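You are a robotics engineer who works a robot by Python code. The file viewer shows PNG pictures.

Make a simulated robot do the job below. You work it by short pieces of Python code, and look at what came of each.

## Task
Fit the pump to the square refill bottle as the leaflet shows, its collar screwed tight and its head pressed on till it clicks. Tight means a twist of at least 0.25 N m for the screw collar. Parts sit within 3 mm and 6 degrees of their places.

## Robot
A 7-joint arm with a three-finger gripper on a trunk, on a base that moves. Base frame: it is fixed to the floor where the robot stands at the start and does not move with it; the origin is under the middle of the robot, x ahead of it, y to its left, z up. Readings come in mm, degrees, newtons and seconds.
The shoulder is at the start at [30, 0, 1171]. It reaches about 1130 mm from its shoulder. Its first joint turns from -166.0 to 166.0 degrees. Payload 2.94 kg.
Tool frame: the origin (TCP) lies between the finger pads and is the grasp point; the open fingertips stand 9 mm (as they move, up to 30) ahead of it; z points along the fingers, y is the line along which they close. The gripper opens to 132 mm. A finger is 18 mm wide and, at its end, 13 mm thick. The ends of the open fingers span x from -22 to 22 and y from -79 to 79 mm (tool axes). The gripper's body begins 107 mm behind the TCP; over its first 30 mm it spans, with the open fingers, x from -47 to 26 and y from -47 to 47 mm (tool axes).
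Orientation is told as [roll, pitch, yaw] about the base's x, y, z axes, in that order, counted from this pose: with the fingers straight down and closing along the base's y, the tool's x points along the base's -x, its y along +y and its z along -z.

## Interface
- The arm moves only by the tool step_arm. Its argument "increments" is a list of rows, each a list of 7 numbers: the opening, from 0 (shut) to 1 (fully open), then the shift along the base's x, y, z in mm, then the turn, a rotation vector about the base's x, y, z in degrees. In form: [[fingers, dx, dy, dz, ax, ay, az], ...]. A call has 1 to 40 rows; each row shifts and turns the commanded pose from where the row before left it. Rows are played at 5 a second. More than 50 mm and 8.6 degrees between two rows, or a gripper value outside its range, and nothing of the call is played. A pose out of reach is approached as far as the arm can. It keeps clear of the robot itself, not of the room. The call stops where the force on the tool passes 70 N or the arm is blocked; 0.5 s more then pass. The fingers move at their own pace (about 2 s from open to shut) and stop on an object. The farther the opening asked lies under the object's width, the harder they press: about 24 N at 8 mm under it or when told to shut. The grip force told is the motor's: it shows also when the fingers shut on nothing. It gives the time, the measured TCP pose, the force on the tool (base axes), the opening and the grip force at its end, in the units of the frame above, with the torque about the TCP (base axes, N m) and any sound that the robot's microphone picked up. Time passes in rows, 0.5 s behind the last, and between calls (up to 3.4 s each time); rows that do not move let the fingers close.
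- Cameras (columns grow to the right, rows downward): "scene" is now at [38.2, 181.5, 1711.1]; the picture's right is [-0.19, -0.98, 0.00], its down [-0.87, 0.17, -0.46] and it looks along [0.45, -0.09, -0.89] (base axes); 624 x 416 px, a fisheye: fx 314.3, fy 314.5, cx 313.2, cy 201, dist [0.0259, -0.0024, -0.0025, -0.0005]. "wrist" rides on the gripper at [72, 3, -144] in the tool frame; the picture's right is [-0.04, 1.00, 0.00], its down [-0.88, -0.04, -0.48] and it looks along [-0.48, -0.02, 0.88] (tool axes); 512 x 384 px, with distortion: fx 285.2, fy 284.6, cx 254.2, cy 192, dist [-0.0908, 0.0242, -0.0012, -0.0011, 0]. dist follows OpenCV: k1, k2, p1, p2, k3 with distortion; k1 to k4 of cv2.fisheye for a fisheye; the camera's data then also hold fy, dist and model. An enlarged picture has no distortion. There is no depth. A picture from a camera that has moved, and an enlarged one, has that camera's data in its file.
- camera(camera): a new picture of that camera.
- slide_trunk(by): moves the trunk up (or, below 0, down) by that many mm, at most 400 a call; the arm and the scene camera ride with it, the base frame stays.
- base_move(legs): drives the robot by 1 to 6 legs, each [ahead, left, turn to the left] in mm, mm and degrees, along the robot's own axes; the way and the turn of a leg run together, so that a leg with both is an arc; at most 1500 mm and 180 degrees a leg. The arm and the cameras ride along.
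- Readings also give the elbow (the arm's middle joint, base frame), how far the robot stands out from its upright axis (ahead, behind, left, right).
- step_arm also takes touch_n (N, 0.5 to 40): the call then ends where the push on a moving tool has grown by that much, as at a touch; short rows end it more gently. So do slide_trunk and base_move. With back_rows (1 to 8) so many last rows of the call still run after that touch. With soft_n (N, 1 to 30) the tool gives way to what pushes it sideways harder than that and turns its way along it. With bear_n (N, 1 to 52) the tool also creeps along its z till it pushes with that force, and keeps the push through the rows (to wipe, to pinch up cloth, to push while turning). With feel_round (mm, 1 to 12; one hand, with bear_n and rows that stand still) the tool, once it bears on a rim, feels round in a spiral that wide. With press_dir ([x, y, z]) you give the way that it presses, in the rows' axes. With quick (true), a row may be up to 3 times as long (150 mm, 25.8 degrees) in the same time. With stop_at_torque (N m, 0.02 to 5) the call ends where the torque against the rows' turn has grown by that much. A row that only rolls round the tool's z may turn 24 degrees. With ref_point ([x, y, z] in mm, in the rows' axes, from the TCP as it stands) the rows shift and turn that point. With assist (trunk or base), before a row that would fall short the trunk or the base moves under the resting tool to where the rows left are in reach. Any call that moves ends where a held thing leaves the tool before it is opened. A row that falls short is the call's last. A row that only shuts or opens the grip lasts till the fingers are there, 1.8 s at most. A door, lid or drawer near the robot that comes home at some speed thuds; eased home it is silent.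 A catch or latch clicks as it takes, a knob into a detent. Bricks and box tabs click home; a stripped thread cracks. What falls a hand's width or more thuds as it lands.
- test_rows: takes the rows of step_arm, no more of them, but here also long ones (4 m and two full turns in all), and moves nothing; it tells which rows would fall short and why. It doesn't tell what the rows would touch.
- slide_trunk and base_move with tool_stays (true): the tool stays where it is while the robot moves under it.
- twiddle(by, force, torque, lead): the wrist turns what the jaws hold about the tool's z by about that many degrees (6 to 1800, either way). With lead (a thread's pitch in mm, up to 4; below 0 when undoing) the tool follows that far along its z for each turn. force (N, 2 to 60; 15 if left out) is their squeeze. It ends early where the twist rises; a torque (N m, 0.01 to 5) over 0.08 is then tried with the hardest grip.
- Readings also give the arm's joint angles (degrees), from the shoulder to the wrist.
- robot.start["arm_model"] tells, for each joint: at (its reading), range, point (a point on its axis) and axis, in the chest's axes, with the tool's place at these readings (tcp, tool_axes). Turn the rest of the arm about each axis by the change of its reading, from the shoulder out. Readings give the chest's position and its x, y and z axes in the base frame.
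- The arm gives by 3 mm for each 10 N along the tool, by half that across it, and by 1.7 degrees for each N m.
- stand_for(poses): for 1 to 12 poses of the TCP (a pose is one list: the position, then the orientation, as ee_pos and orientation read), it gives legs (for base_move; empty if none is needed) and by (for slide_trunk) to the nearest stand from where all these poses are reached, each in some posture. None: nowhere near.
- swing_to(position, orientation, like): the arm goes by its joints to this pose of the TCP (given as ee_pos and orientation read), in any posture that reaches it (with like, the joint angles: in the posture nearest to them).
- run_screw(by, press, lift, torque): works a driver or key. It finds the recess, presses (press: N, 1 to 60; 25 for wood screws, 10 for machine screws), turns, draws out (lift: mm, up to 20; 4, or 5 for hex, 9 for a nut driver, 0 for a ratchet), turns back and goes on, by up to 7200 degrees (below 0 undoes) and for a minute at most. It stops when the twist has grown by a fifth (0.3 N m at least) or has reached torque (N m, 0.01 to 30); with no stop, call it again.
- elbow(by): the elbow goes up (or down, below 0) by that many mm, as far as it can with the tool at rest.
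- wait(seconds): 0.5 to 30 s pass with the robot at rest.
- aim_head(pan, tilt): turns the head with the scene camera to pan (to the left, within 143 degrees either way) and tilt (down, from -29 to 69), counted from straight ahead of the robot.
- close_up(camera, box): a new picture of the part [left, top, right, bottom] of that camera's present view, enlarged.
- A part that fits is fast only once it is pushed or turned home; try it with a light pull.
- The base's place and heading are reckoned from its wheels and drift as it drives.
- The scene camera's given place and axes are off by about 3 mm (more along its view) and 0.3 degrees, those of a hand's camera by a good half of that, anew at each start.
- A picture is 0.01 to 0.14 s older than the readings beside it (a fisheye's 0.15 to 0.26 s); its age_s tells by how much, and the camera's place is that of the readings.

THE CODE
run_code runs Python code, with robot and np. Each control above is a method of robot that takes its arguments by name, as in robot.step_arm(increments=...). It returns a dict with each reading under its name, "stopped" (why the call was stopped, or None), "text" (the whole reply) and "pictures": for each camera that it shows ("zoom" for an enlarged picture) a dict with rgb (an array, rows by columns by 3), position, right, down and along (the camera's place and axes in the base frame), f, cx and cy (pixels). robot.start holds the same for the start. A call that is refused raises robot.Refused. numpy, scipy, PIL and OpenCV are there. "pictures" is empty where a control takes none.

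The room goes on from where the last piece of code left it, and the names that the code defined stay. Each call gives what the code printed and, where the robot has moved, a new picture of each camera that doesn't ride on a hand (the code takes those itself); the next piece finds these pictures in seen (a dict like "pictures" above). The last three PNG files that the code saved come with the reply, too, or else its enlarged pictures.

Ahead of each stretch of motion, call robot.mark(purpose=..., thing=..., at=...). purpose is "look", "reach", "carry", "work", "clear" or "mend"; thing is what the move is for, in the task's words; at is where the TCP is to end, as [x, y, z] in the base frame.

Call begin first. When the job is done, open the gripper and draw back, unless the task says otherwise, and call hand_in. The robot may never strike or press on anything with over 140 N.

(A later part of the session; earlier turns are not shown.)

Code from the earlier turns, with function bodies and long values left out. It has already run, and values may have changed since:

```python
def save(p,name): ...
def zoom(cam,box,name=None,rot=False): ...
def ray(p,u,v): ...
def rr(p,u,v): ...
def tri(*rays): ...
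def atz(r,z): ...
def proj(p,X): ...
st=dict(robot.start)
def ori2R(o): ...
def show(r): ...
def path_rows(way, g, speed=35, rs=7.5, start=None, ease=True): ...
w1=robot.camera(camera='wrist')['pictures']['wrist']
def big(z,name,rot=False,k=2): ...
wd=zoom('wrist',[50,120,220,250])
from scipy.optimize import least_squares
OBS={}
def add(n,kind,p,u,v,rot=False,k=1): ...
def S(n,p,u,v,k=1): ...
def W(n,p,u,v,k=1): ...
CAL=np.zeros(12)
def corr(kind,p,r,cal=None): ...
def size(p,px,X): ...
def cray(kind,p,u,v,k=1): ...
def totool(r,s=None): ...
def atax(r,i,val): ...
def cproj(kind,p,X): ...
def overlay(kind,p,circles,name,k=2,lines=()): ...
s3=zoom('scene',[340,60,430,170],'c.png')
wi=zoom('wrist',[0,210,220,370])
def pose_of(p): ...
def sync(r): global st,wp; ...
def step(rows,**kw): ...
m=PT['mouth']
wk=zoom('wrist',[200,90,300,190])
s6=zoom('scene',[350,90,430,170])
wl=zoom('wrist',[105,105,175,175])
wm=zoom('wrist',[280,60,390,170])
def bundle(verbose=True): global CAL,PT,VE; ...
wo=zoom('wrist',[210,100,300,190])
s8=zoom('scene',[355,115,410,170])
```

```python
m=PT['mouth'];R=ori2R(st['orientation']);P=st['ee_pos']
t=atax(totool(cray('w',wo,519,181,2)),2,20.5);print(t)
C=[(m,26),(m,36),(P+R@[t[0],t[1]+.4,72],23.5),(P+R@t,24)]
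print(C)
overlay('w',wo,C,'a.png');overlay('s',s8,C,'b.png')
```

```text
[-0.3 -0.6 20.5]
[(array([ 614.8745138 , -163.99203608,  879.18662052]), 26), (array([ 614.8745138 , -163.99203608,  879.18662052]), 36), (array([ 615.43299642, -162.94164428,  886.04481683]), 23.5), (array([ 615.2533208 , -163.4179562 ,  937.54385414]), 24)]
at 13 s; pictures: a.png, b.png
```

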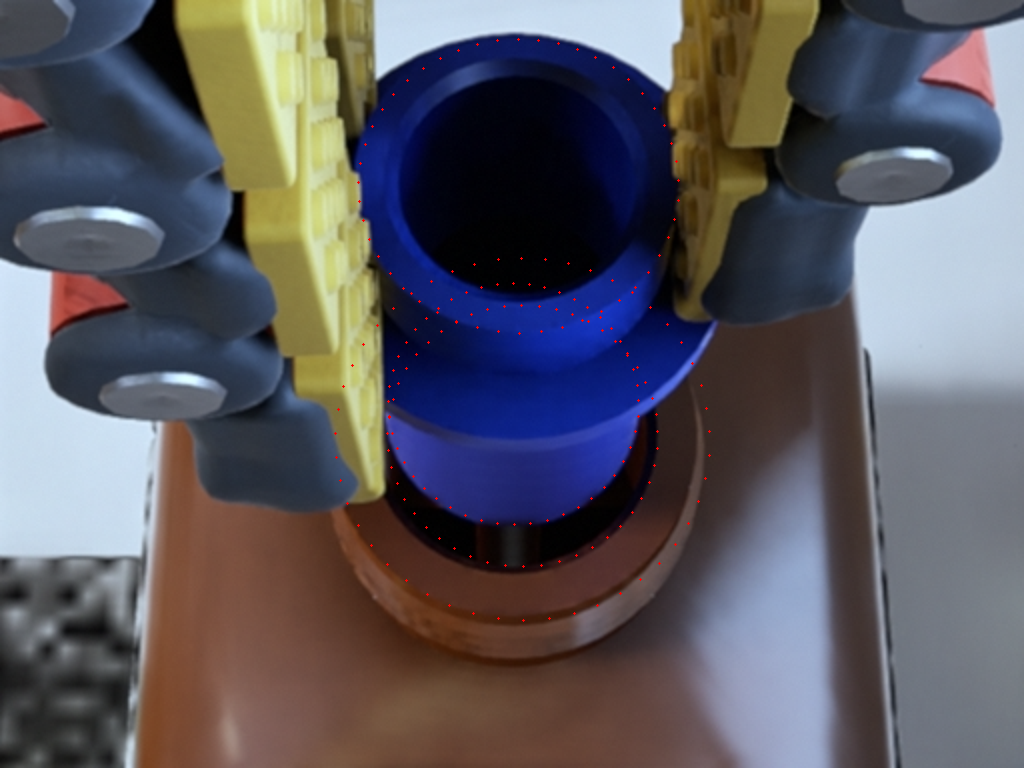

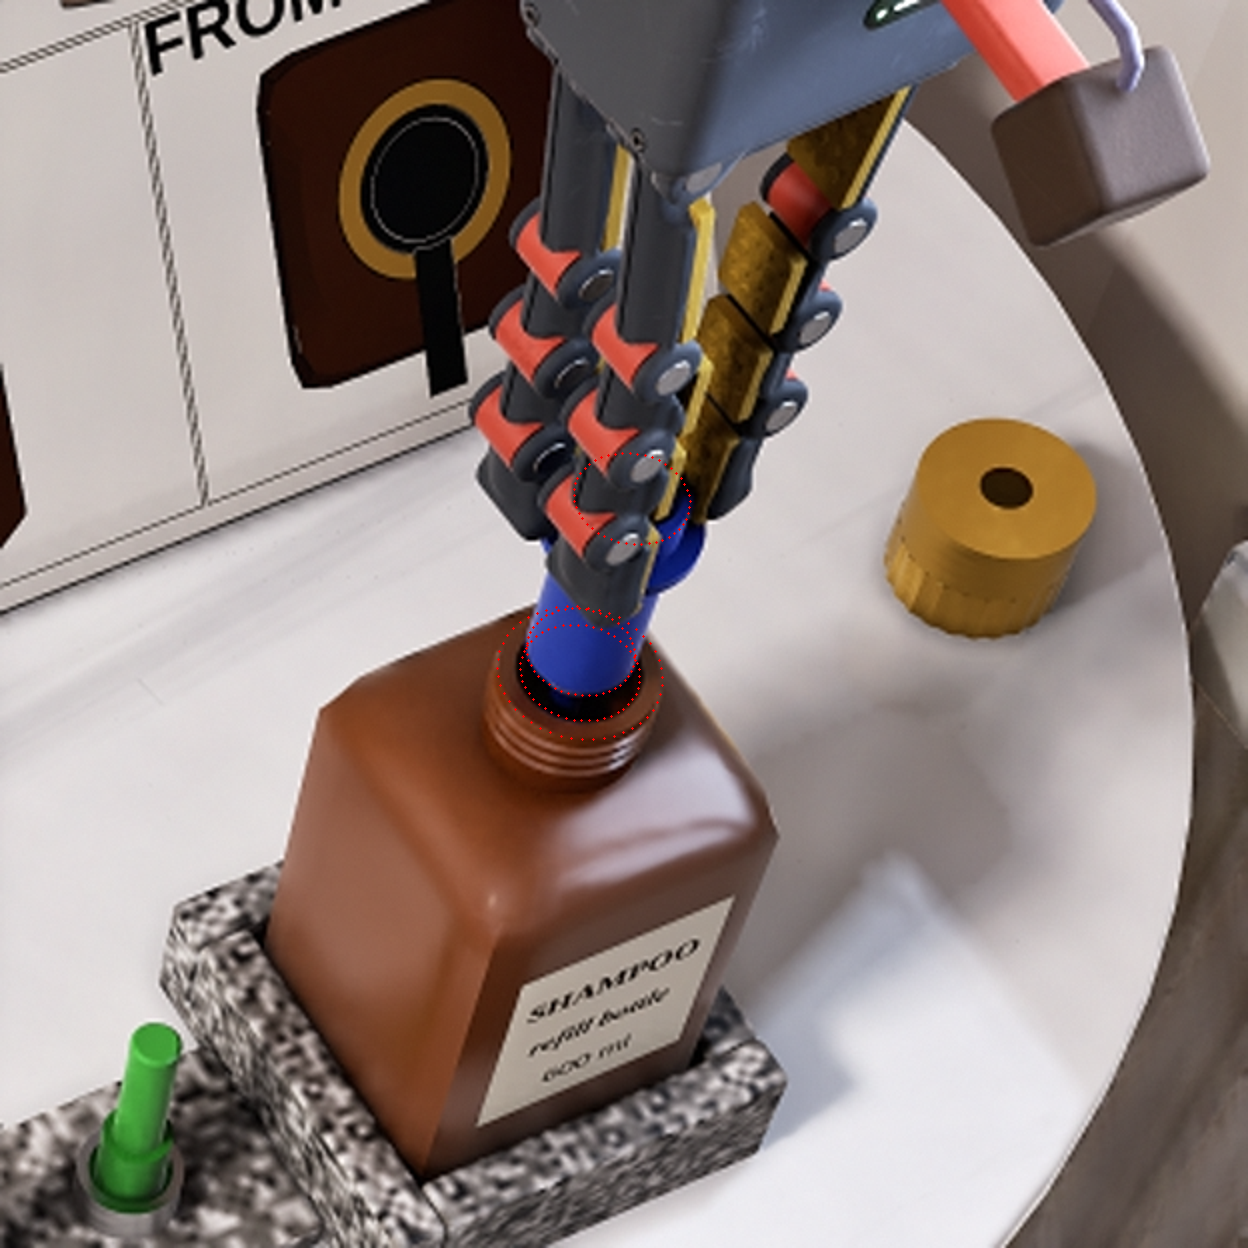

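```python
robot.mark(purpose='carry',thing='pump body',at=[614.2,-163.7,911])
rows=[[0,-0.5,-0.7,-3,0,0,0]]+[[0,0,0,-5,0,0,0]]*8+[[0,0,0,-2,0,0,0]]*4
r=step(rows,touch_n=5)
wo2=zoom('wrist',[200,90,310,200]); big(wo2,'a.png',True)
s9=zoom('scene',[355,115,410,170],'b.png')
```

```text
{'clock': 16.5, 'stopped': "stopped in row 13: the force on the tool changed by as much as was asked; the commanded pose now lies on the row's line, as far along as the tool got", 'ee_pos': [615.2, -165.3, 914.1], 'orientation': [0.1, -0.3, 17.3], 'force': [0.1, -0.1, -0.1], 'moment': [0.0, -0.06, 0.01], 'grip_width': 23.4, 'gripper_force': 24.4, 'joint angles': [15.9, 23.8, 31.3, 83.6, 0.4, 40.8, -33.5]}
  | joints allow a turn about the tool's z of: [200.0, -140.0]
  | stopped in row 13: the force on the tool changed by as much as was asked; the commanded pose now lies on the row's line, as far along as the tool got
   cam pose [ 615.9 -164.7  913.7] [ 0.06 -0.24 17.29]
at 16 s; pictures: scene, a.png, b.png
```

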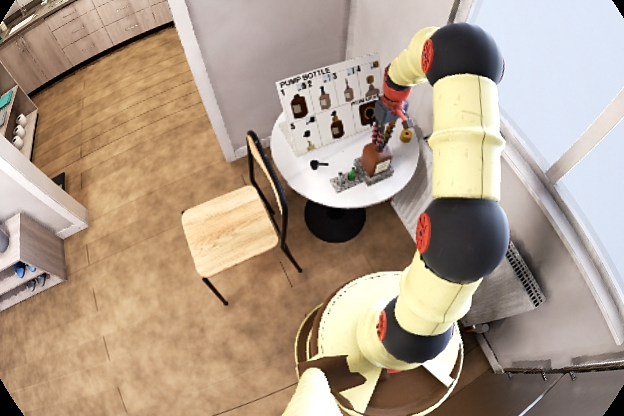

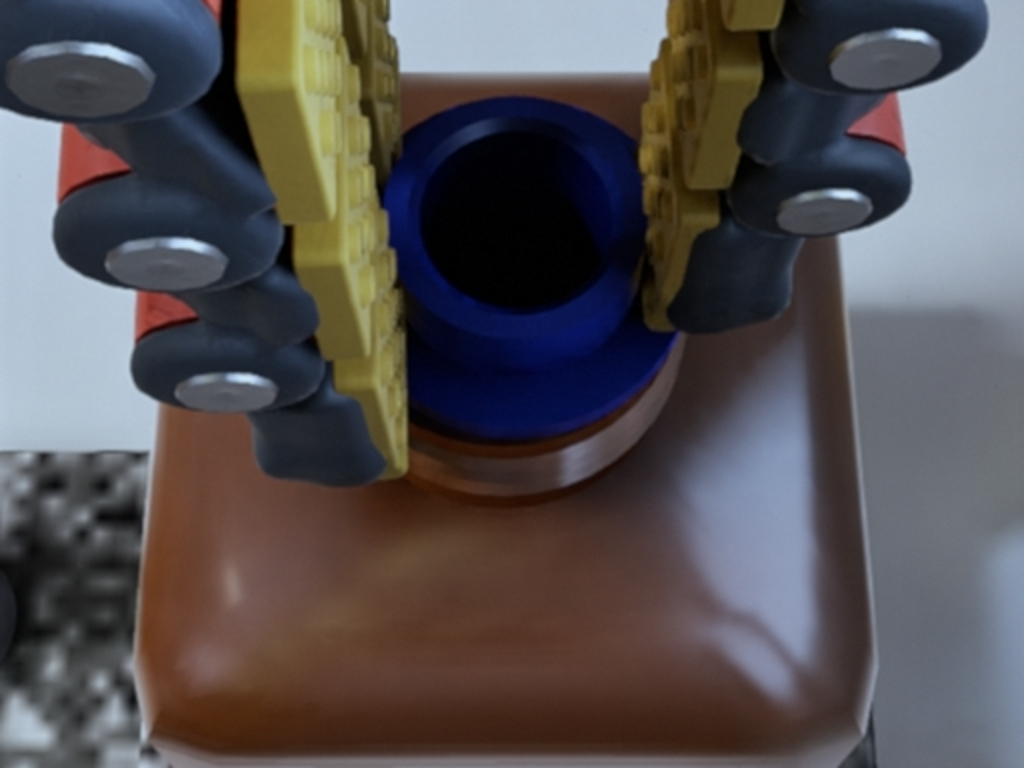

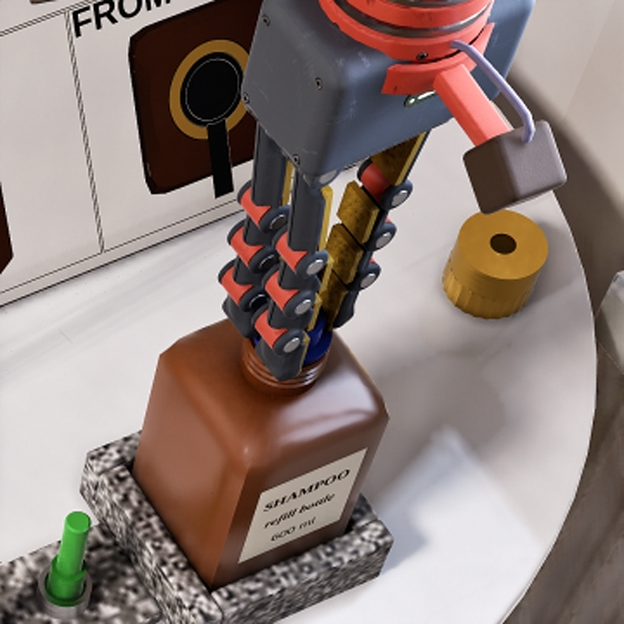

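```python
g=PT['green']
robot.mark(purpose='clear',thing='pump body',at=[615,-163,938])
r=step([[33/132,0,0,0,0,0,0]])
robot.mark(purpose='reach',thing='pump stem',at=[g[0],g[1],805])
r=step(path_rows([([615.5,-163.5,935],[0,0,17]),([608,-138,944],[0,0,17]),([596,-95,932],[0,0,17]),([g[0],g[1],895],[0,0,17]),([g[0],g[1],842],[0,0,17])],33/132,speed=24))
big(wp,'a.png',True)
wq=zoom('wrist',[200,90,310,200]); overlay('w',wq,[(g,11),(g-[0,0,40],16)],'b.png')
s10=zoom('scene',[335,125,400,190]); big(s10,'c.png')
```

```text
{'clock': 17.2, 'stopped': None, 'ee_pos': [613.9, -163.5, 913.3], 'orientation': [0.1, -0.3, 17.3], 'force': [0.0, 0.3, 0.5], 'moment': [0.02, -0.02, 0.0], 'grip_width': 33.3, 'gripper_force': 0.1, 'joint angles': [15.8, 23.8, 31.4, 83.7, 0.4, 40.8, -33.4]}
  | mean force: [-0.27, 0.36, 0.14]
  | joints allow a turn about the tool's z of: [200.0, -140.0]
   cam pose [ 614.1 -164.5  914.2] [ 0.13 -0.26 17.34]
{'clock': 20.3, 'stopped': None, 'ee_pos': [589.7, -71.5, 842.0], 'orientation': [-0.1, 0.0, 16.7], 'force': [-0.6, -0.6, 0.4], 'moment': [0.0, 0.01, -0.03], 'grip_width': 33.3, 'gripper_force': 0.2, 'joint angles': [7.4, 24.7, 36.6, 87.4, 0.0, 30.9, -24.2]}
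  | joints allow a turn about the tool's z of: [190.0, -140.0]
   cam pose [591.1 -71.9 842.5] [-0.02 -0.05 16.75]
at 20 s; pictures: scene, a.png, b.png, c.png
```

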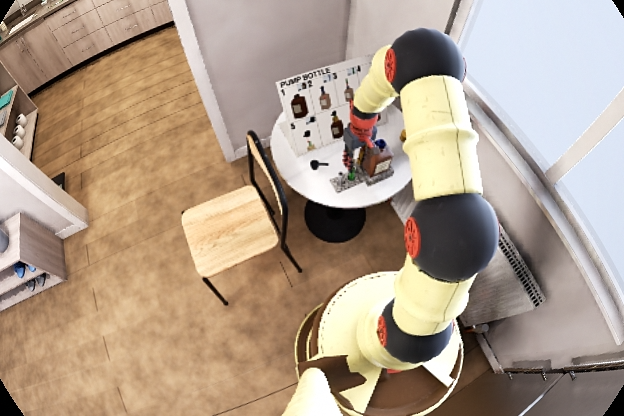

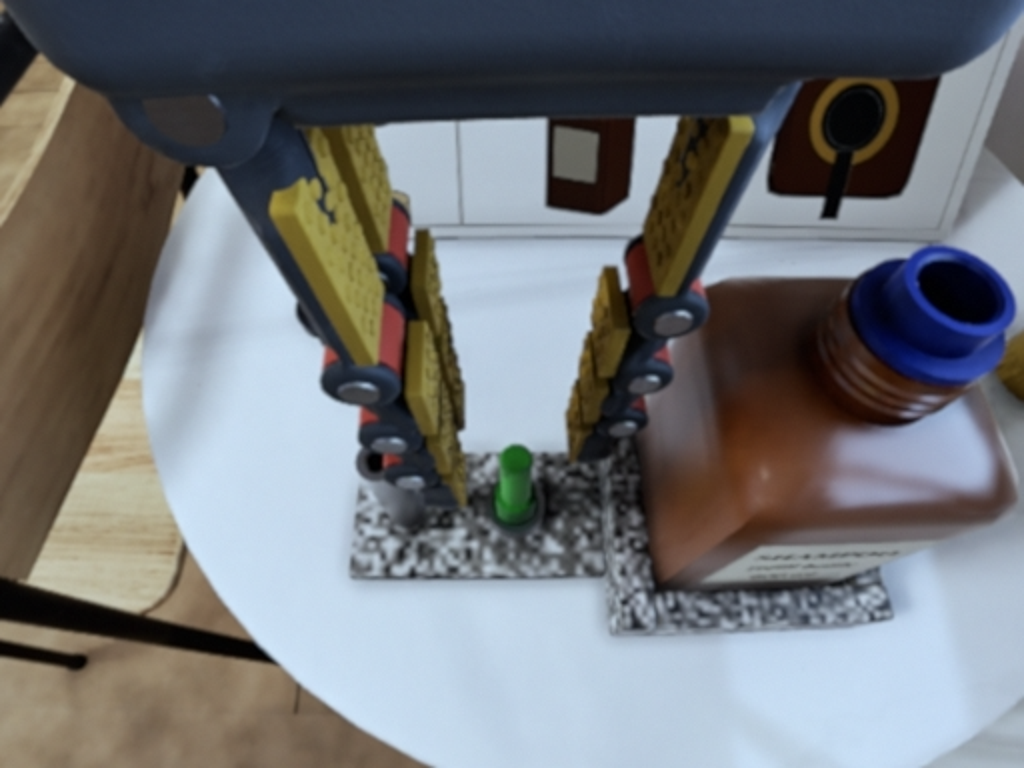

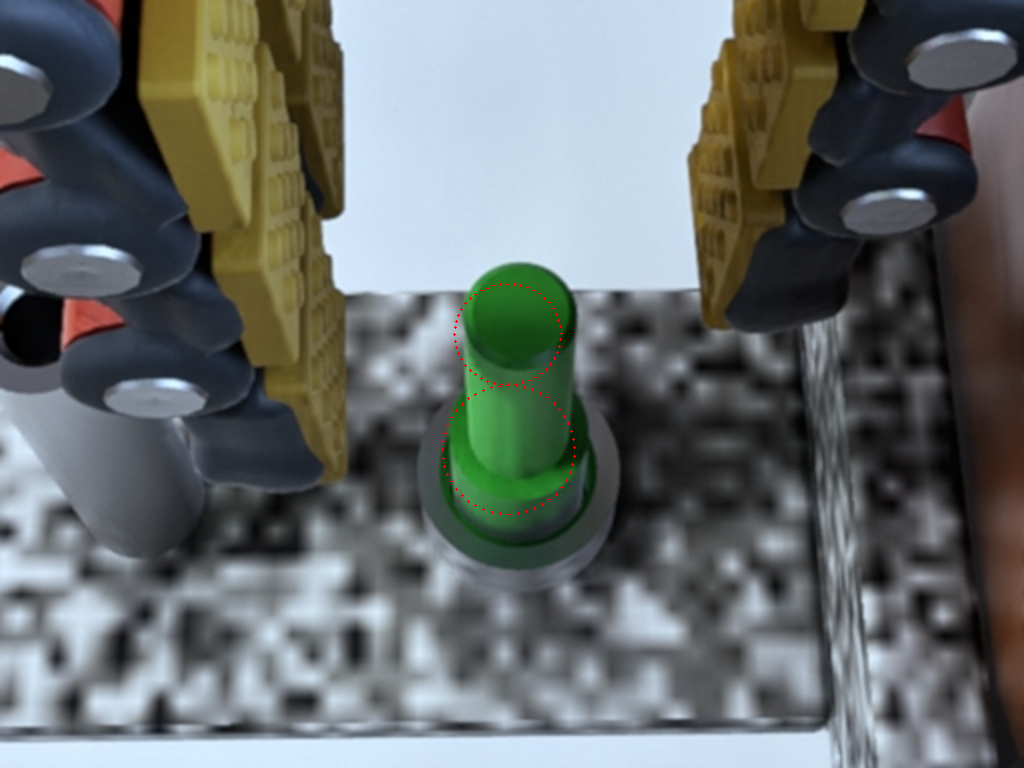

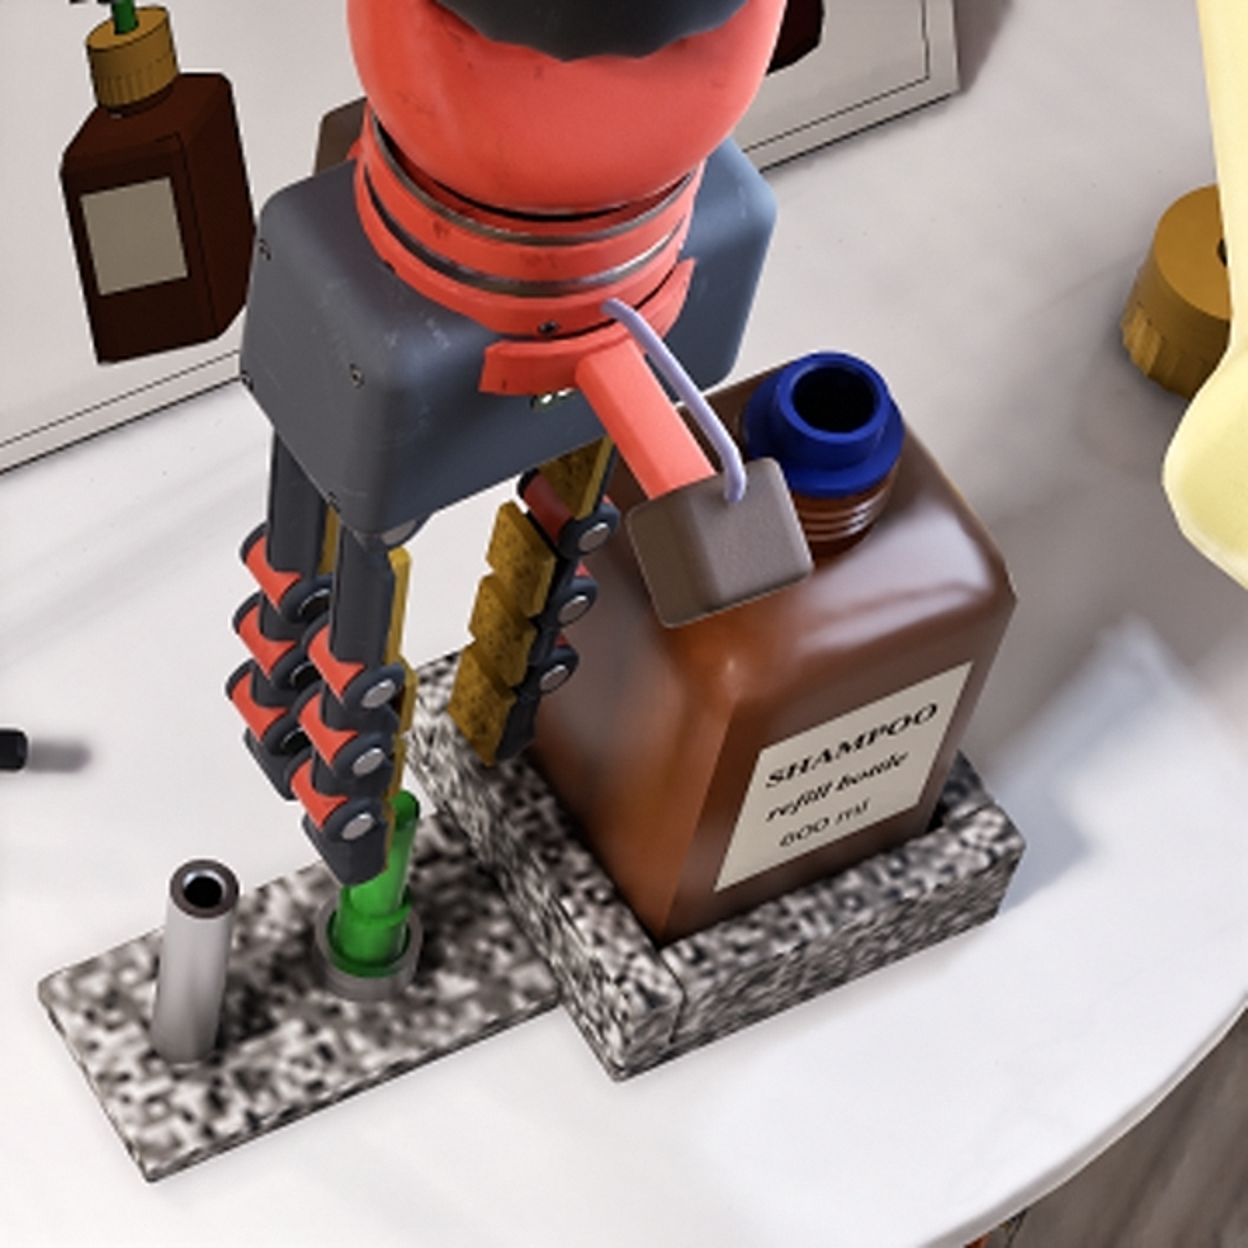

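```python
def tt(p,u,v,k=2): return totool(cray('w',p,u,v,k),pose_of(p))
print('fingers',[atax(tt(wq,u,v),2,29.3) for u,v in [(346,480),(344,292),(344,212),(343,48),(704,327),(688,158)]])
t=atax(tt(wq,520,317),2,46.7); print('green',t)
wr=zoom('wrist',[0,160,110,270]); big(wr,'c.png',True)
R=ori2R(st['orientation']); d=R@[t[0],t[1],0]; print(d)
```

```text
fingers [array([21.1, 15.8, 29.3]), array([ 2.9, 15.9, 29.3]), array([-5.3, 15.9, 29.3]), array([-23.4,  16. ,  29.3]), array([  7.9, -17.9,  29.3]), array([ -9.6, -17.9,  29.3])]
green [-0.4 -1.  46.7]
[ 6.71157097e-01 -8.42346502e-01  7.22785546e-04]
at 20 s; pictures: c.png
```

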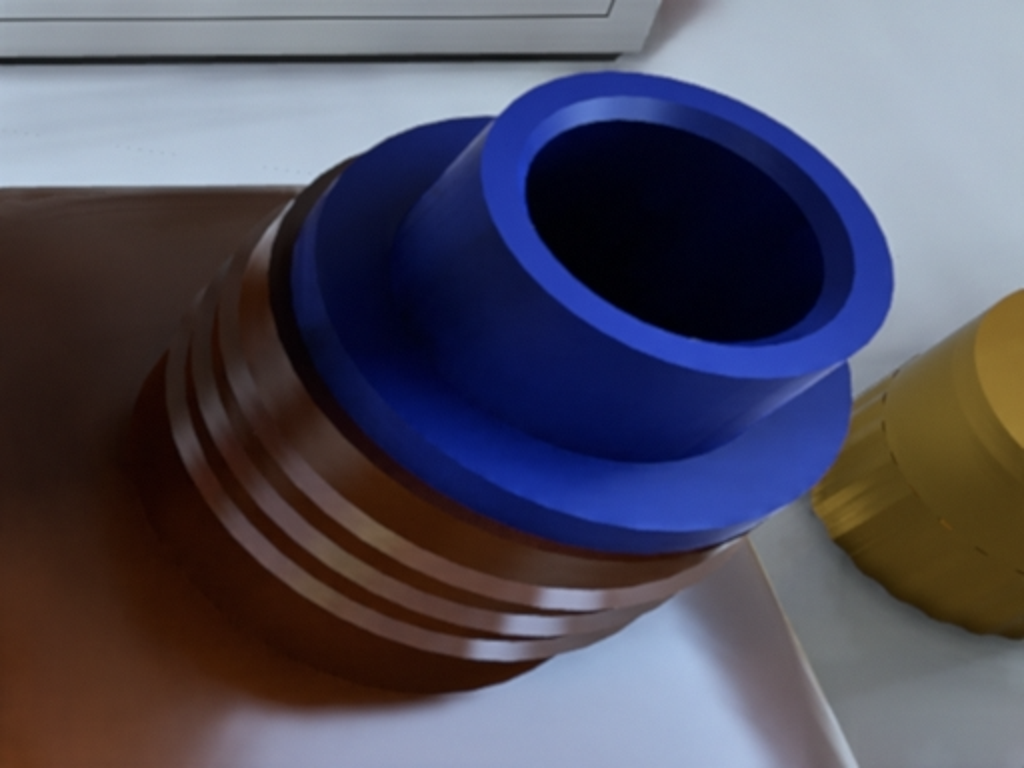

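```python
def sync(r):
    global st,wp
    wp=robot.camera(camera='wrist')['pictures']['wrist']; q=pose_of(wp)
    st=dict(r); st['ee_pos']=(q['ee_pos']+np.array(r['ee_pos']))/2; st['orientation']=q['orientation']+((np.array(r['orientation'])-q['orientation']+180)%360-180)/2
    print('   mean pose',st['ee_pos'].round(1),st['orientation'].round(2))
robot.mark(purpose='reach',thing='pump stem',at=[590,-72.7,804.5])
o=22/132
rows=[[o,-0.3,-1.0,-8,0,0,0],[o,0,0,-12,0,0,0],[o,0,0,-12,0,0,0],[o,0,0,-5.7,0,0,0],[4/132,0,0,0,0,0,0],[4/132,0,0,0,0,0,0]]
r=step(rows)
ws=zoom('wrist',[200,90,310,200]); big(ws,'a.png',True)
s11=zoom('scene',[325,140,375,190],'b.png')
```

```text
{'clock': 23.1, 'stopped': None, 'ee_pos': [590.4, -73.7, 803.5], 'orientation': [-0.1, 0.1, 16.8], 'force': [1.2, 0.2, 2.0], 'moment': [0.08, -0.02, -0.01], 'grip_width': 10.2, 'gripper_force': 14.6, 'joint angles': [7.5, 28.4, 37.8, 85.4, -0.2, 28.3, -24.1]}
  | mean force: [0.07, 0.06, 1.38]
  | joints allow a turn about the tool's z of: [190.0, -140.0]
   mean pose [590.9 -73.3 804.2] [-0.05  0.13 16.83]
at 23 s; pictures: scene, a.png, b.png
```

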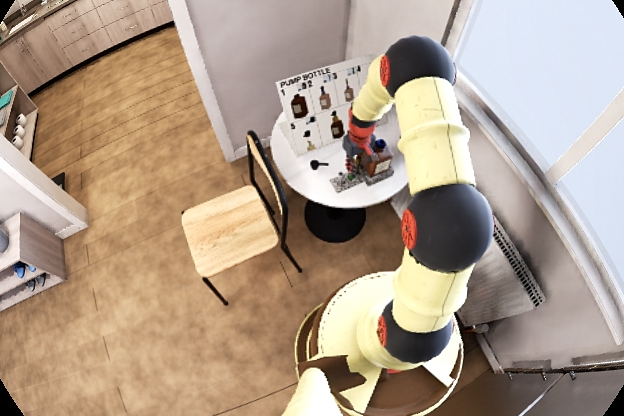

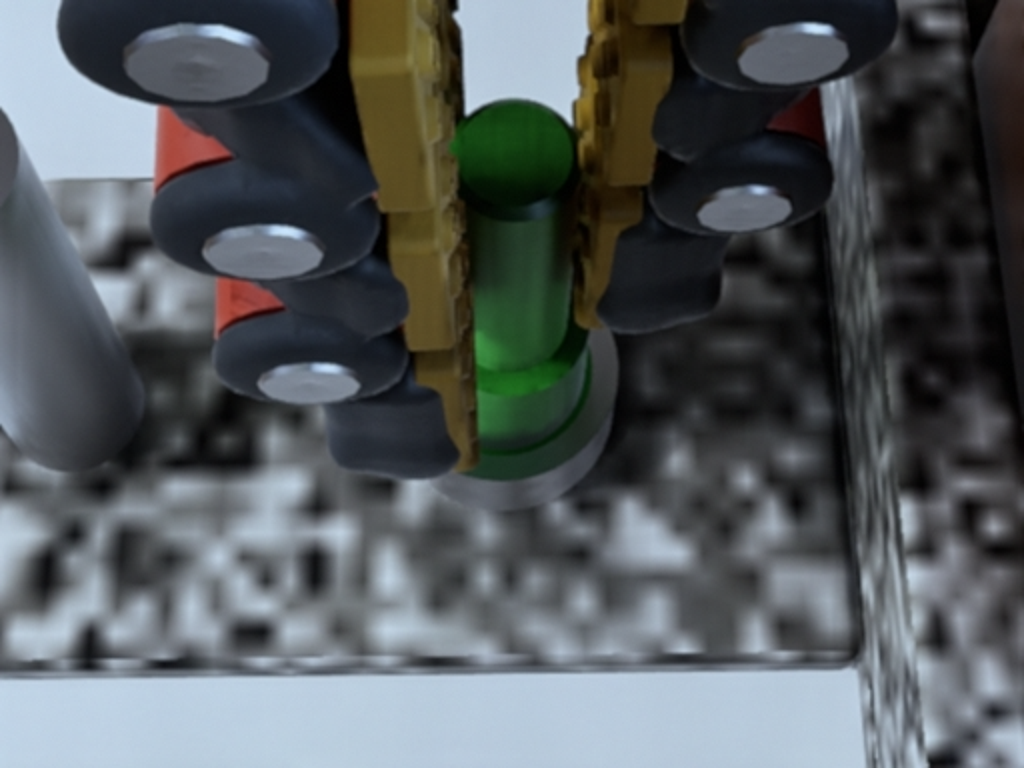

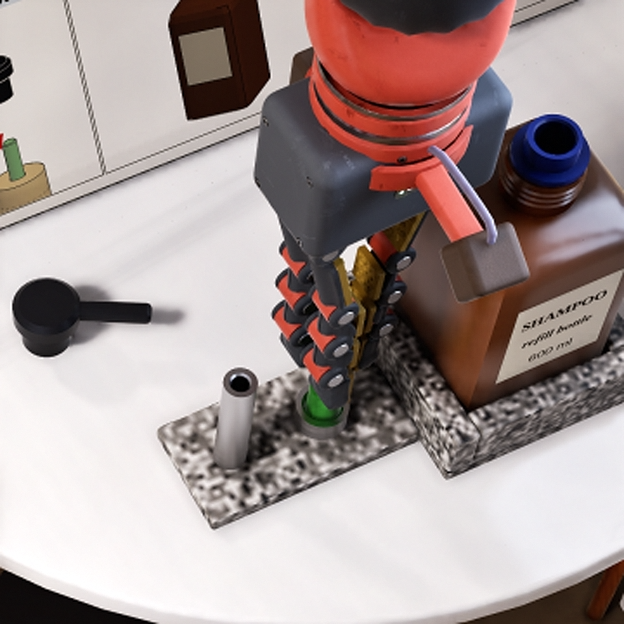

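```python
G=4/132
robot.mark(purpose='carry',thing='pump stem',at=[614.8,-164.7,940])
r=step(path_rows([([590.6,-73,935],[0,0,17]),([594,-85,972],[0,0,17]),([602,-116,990],[0,0,17]),([614.8,-164.7,983],[0,0,17])],G,speed=26))
wt=zoom('wrist',[210,95,300,185]); big(wt,'a.png',True)
s12=zoom('scene',[355,110,410,165]); big(s12,'b.png')
```

```text
{'clock': 26.3, 'stopped': None, 'ee_pos': [614.8, -163.3, 982.4], 'orientation': [-0.1, 0.2, 16.8], 'force': [0.6, -0.6, 0.5], 'moment': [0.0, -0.01, -0.01], 'grip_width': 10.2, 'gripper_force': 15.0, 'joint angles': [15.7, 19.3, 28.6, 84.3, -0.1, 47.7, -32.4]}
  | joints allow a turn about the tool's z of: [200.0, -140.0]
   mean pose [ 614.7 -163.1  982.2] [-0.03  0.17 16.79]
at 26 s; pictures: scene, a.png, b.png
```

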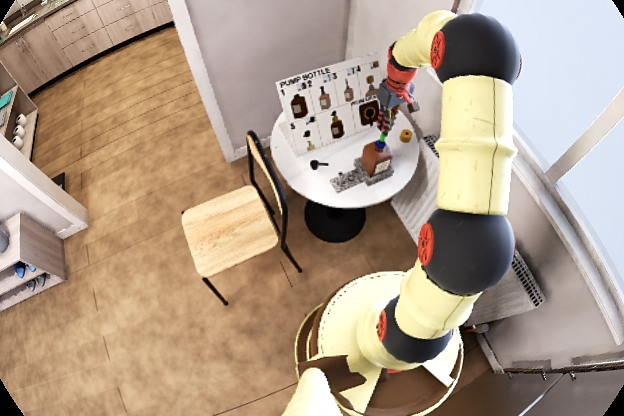

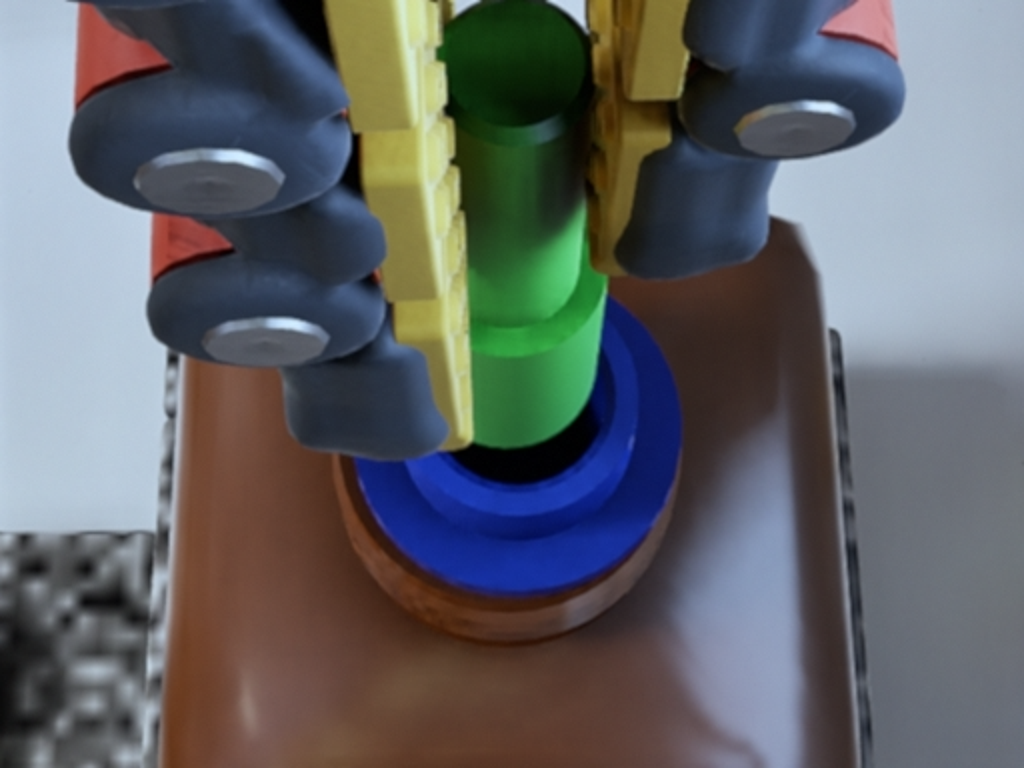

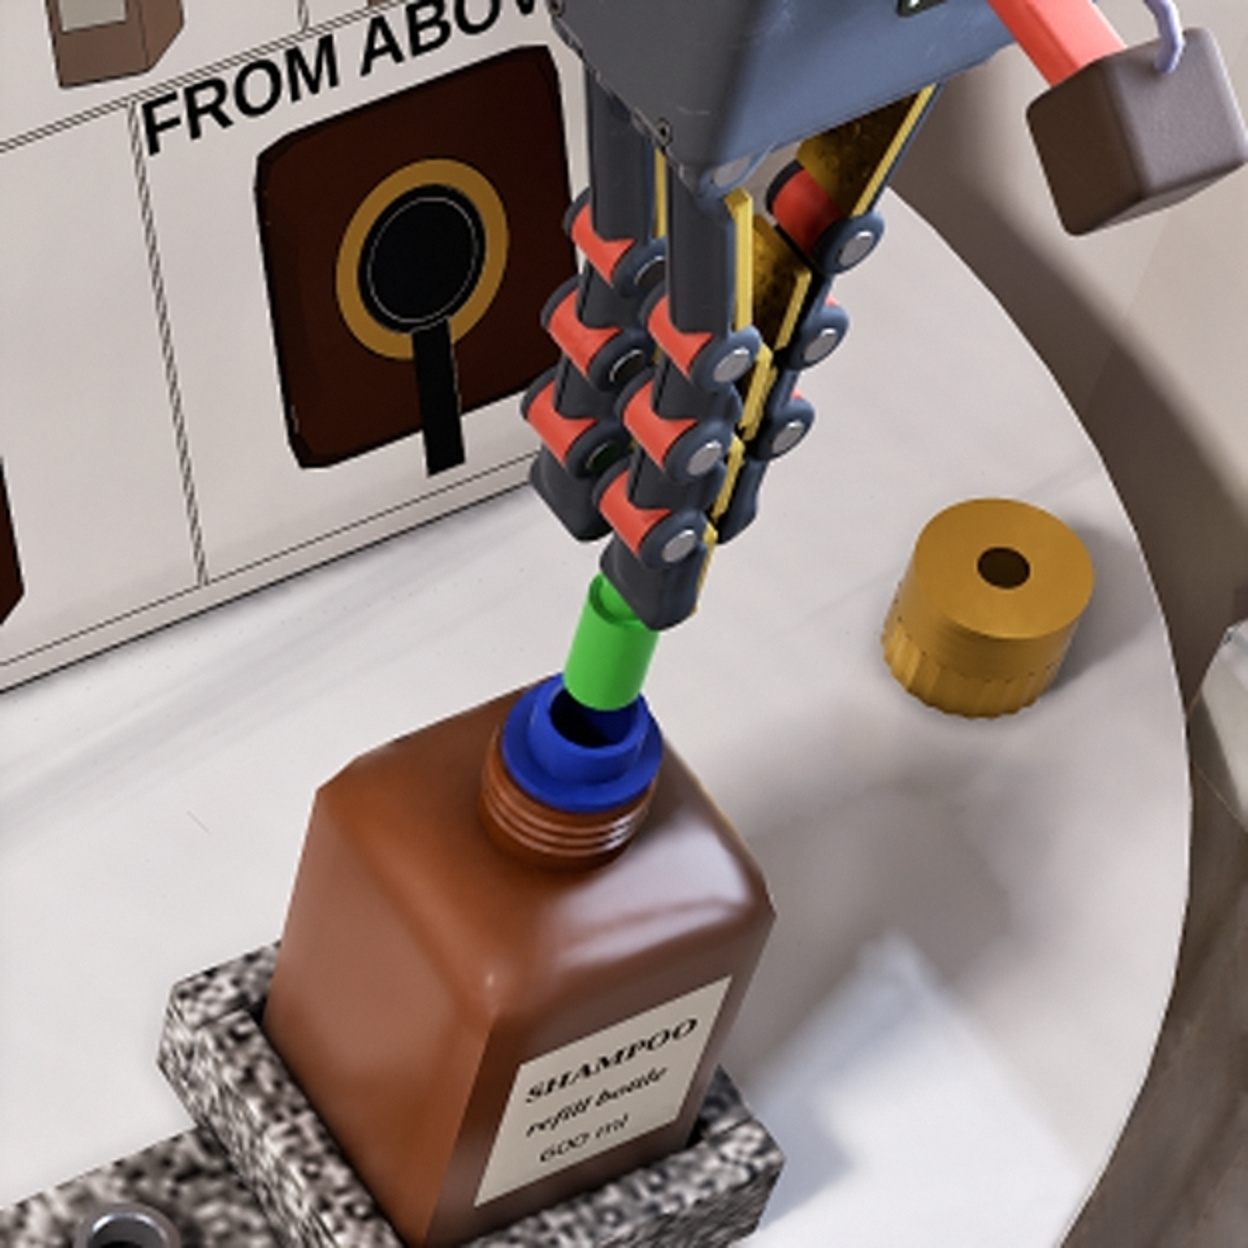

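```python
def fitc(p,pts,z,d=None,k=2):
    Q=[]
    for u,v in pts:
        o,dd=tt(p,u,v,k); Q.append((o+dd*(z-o[2])/dd[2])[:2])
    Q=np.array(Q)
    s=least_squares(lambda x:np.linalg.norm(Q-x[:2],axis=1)-(x[2] if d is None else d/2),[*Q.mean(0)-[2,0],10])
    return s.x[:2].round(2),round(2*s.x[2],2) if d is None else d,np.abs(s.fun).max().round(2)
def tover(p,cs,name,sp=None,sname=None):
    q=pose_of(p);R=ori2R(q['orientation']);C=[(q['ee_pos']+R@np.array(c,float),d) for c,d in cs]
    overlay('w',p,C,name)
    if sp is not None: overlay('s',sp,C,sname)
a=fitc(wt,[(682,430),(520,590),(358,470),(650,335),(420,555),(625,553)],100.5);print('flange',a)
b_=fitc(wt,[(607,275),(515,356),(470,345),(580,330)],48.5);print('step',b_)
c_=fitc(wt,[(594,378),(510,448),(470,438),(565,430)],77,16);print('bottom',c_)
d_=fitc(wt,[(440,60),(590,60),(515,127),(462,12),(568,14)],8.7);print('top',d_)
tover(wt,[([*a[0],100.5],a[1]),([*a[0],90],24),([*a[0],90],18.5),([*b_[0],48.5],b_[1]),([*c_[0],77],16)],'a.png',s12,'b.png')
```

```text
flange (array([-2.49, -0.86]), np.float64(34.43), np.float64(0.23))
step (array([-0.62, -0.36]), np.float64(15.87), np.float64(0.01))
bottom (array([-1.09, -0.11]), 16, np.float64(0.04))
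top (array([-1.35, -0.39]), np.float64(10.59), np.float64(0.06))
at 26 s; pictures: a.png, b.png
```

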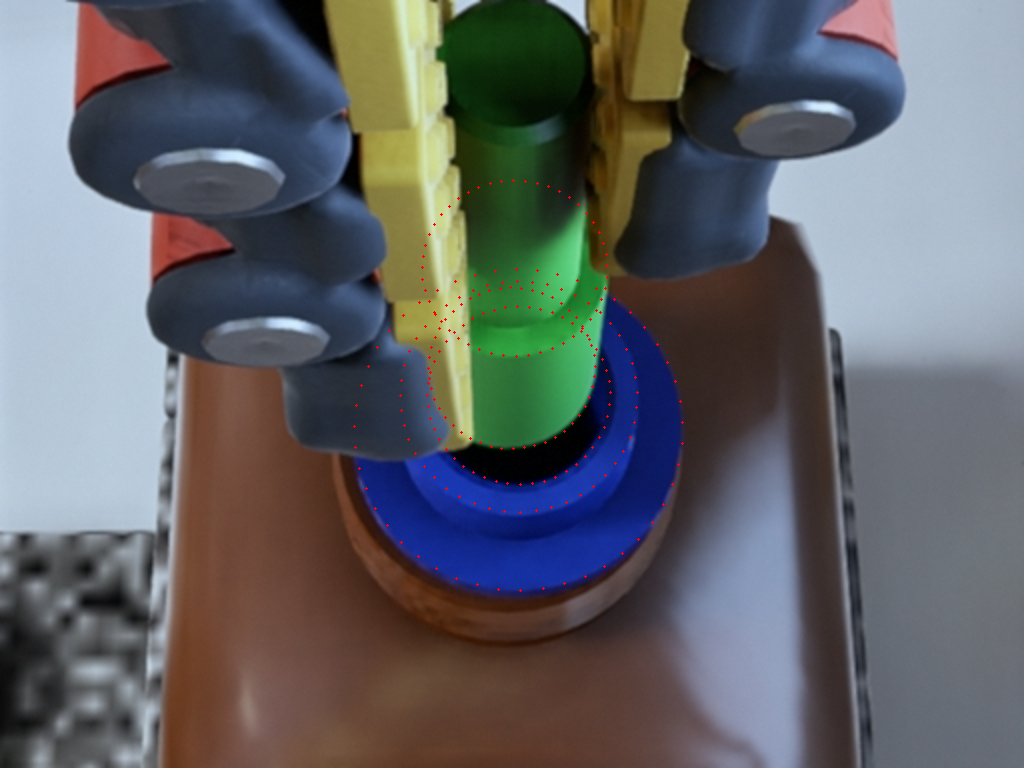

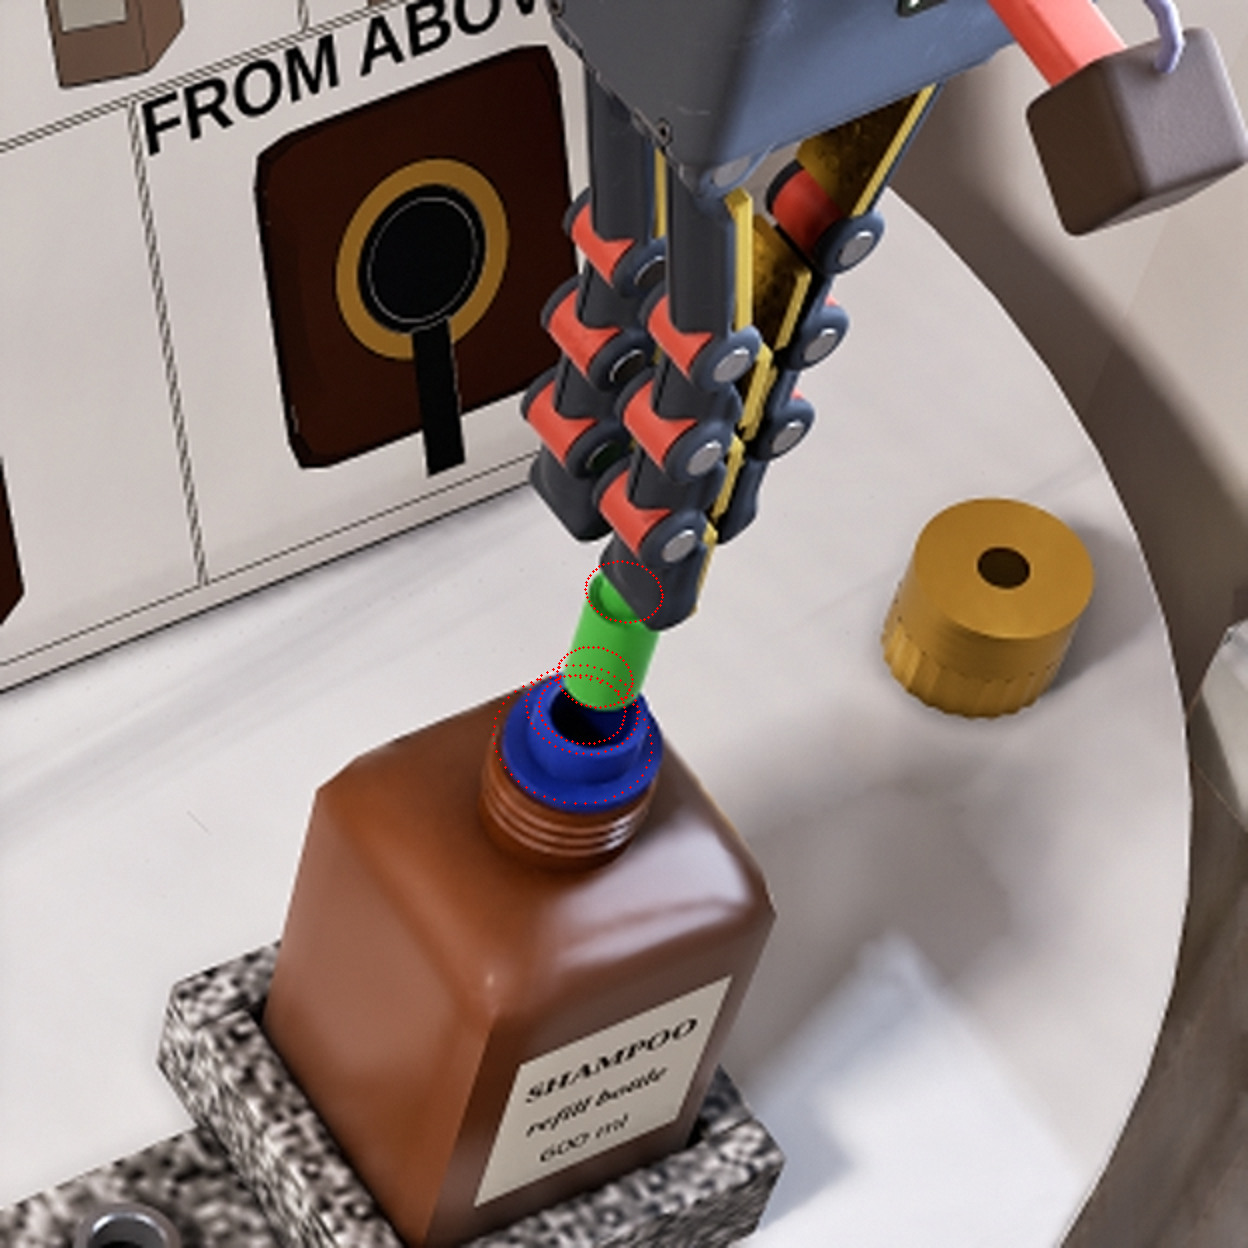

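```python
robot.mark(purpose='carry',thing='pump stem',at=[616.1,-163.5,935])
rows=[[G,1.4,-0.4,-4,0,0,0]]+[[G,0,0,-4,0,0,0]]*8+[[G,0,0,-2.5,0,0,0]]*9
r=step(rows,touch_n=4)
wu=zoom('wrist',[210,105,300,195]); big(wu,'a.png',True)
s13=zoom('scene',[355,110,410,165],'b.png')
```

```text
{'clock': 29.5, 'stopped': "stopped in row 13: the force on the tool changed by as much as was asked; the commanded pose now lies on the row's line, as far along as the tool got", 'ee_pos': [615.4, -163.8, 942.1], 'orientation': [-0.1, 0.2, 16.8], 'force': [0.4, 1.1, -0.4], 'moment': [0.0, -0.01, -0.03], 'grip_width': 10.2, 'gripper_force': 15.3, 'joint angles': [15.7, 22.1, 30.3, 83.7, -0.1, 43.9, -32.4]}
  | joints allow a turn about the tool's z of: [200.0, -140.0]
  | stopped in row 13: the force on the tool changed by as much as was asked; the commanded pose now lies on the row's line, as far along as the tool got
   mean pose [ 614.9 -163.5  941.5] [-0.04  0.23 16.78]
at 29 s; pictures: scene, a.png, b.png
```

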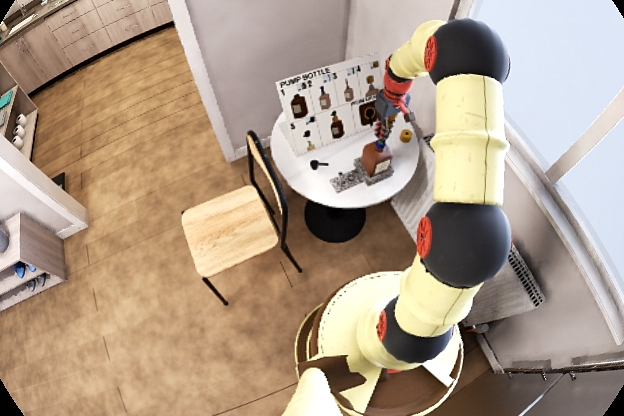

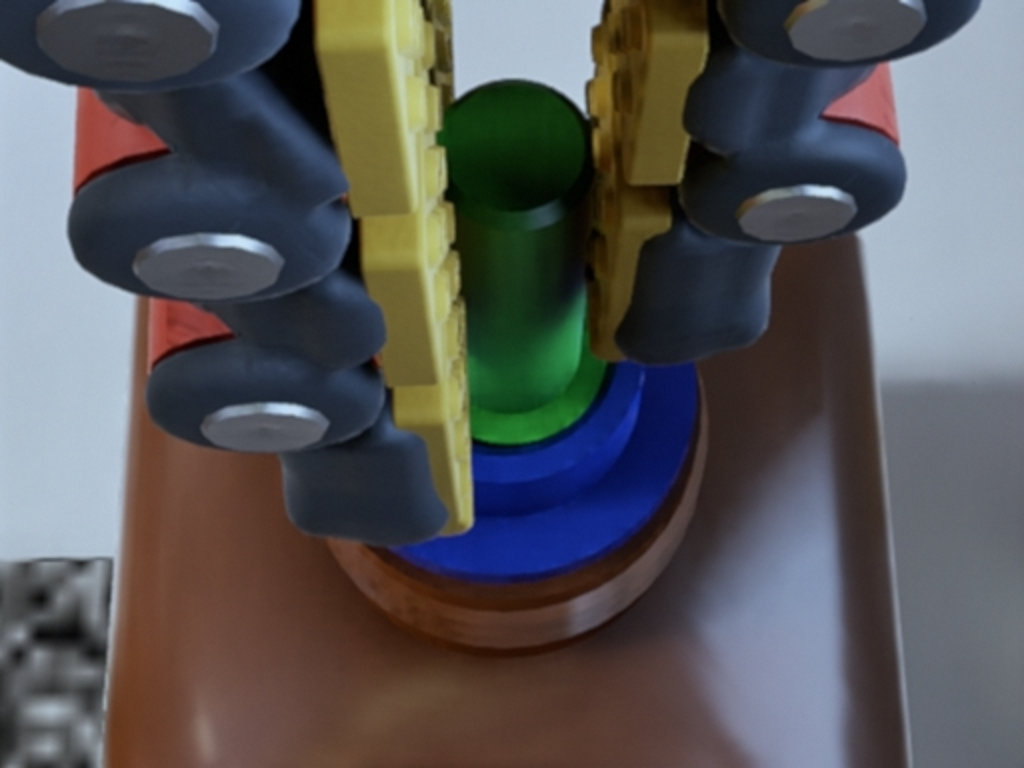

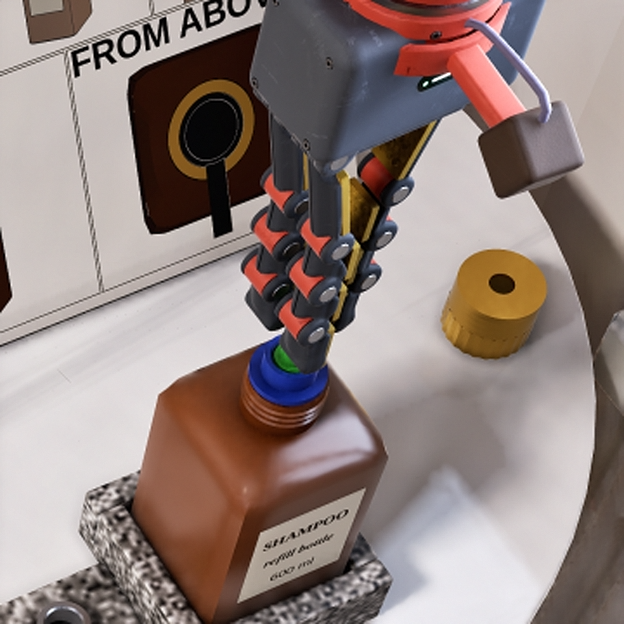

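```python
c=PT['collar']
overlay('w',wl,[(c,45),(c,13),(c-[0,0,30],46)],'a.png')
overlay('s',s12,[(c,45),(c,13),(c-[0,0,30],46)],'b.png')
print('radiator',tri(cray('w',w1,933,425,2),cray('w',wl,892,595,2),cray('s',s6,1058,760,2)))
print('leaflet BR',tri(cray('w',wd,667,131,2),cray('w',wi,795,697,2),cray('s',s3,311,378)))
print('wall', atz(cray('w',w1,1003,425,2),700))
print(robot.test_rows(increments=[list(map(float,x)) for x in path_rows([([615,-164,980],[0,0,17]),([740,-343,900],[0,0,17]),([740,-343,755],[0,0,17])],.5)])['text'])
```

```text
radiator (array([ 727.2, -408.2,  726.7]), [0.1, 0.4, 0.4])
leaflet BR (array([ 824.5, -297.5,  727.6]), [0.6, 0.3, 0.7])
wall [ 761.4 -496.   700. ]
every row is in reach
at 29 s; pictures: scene, a.png, b.png
```

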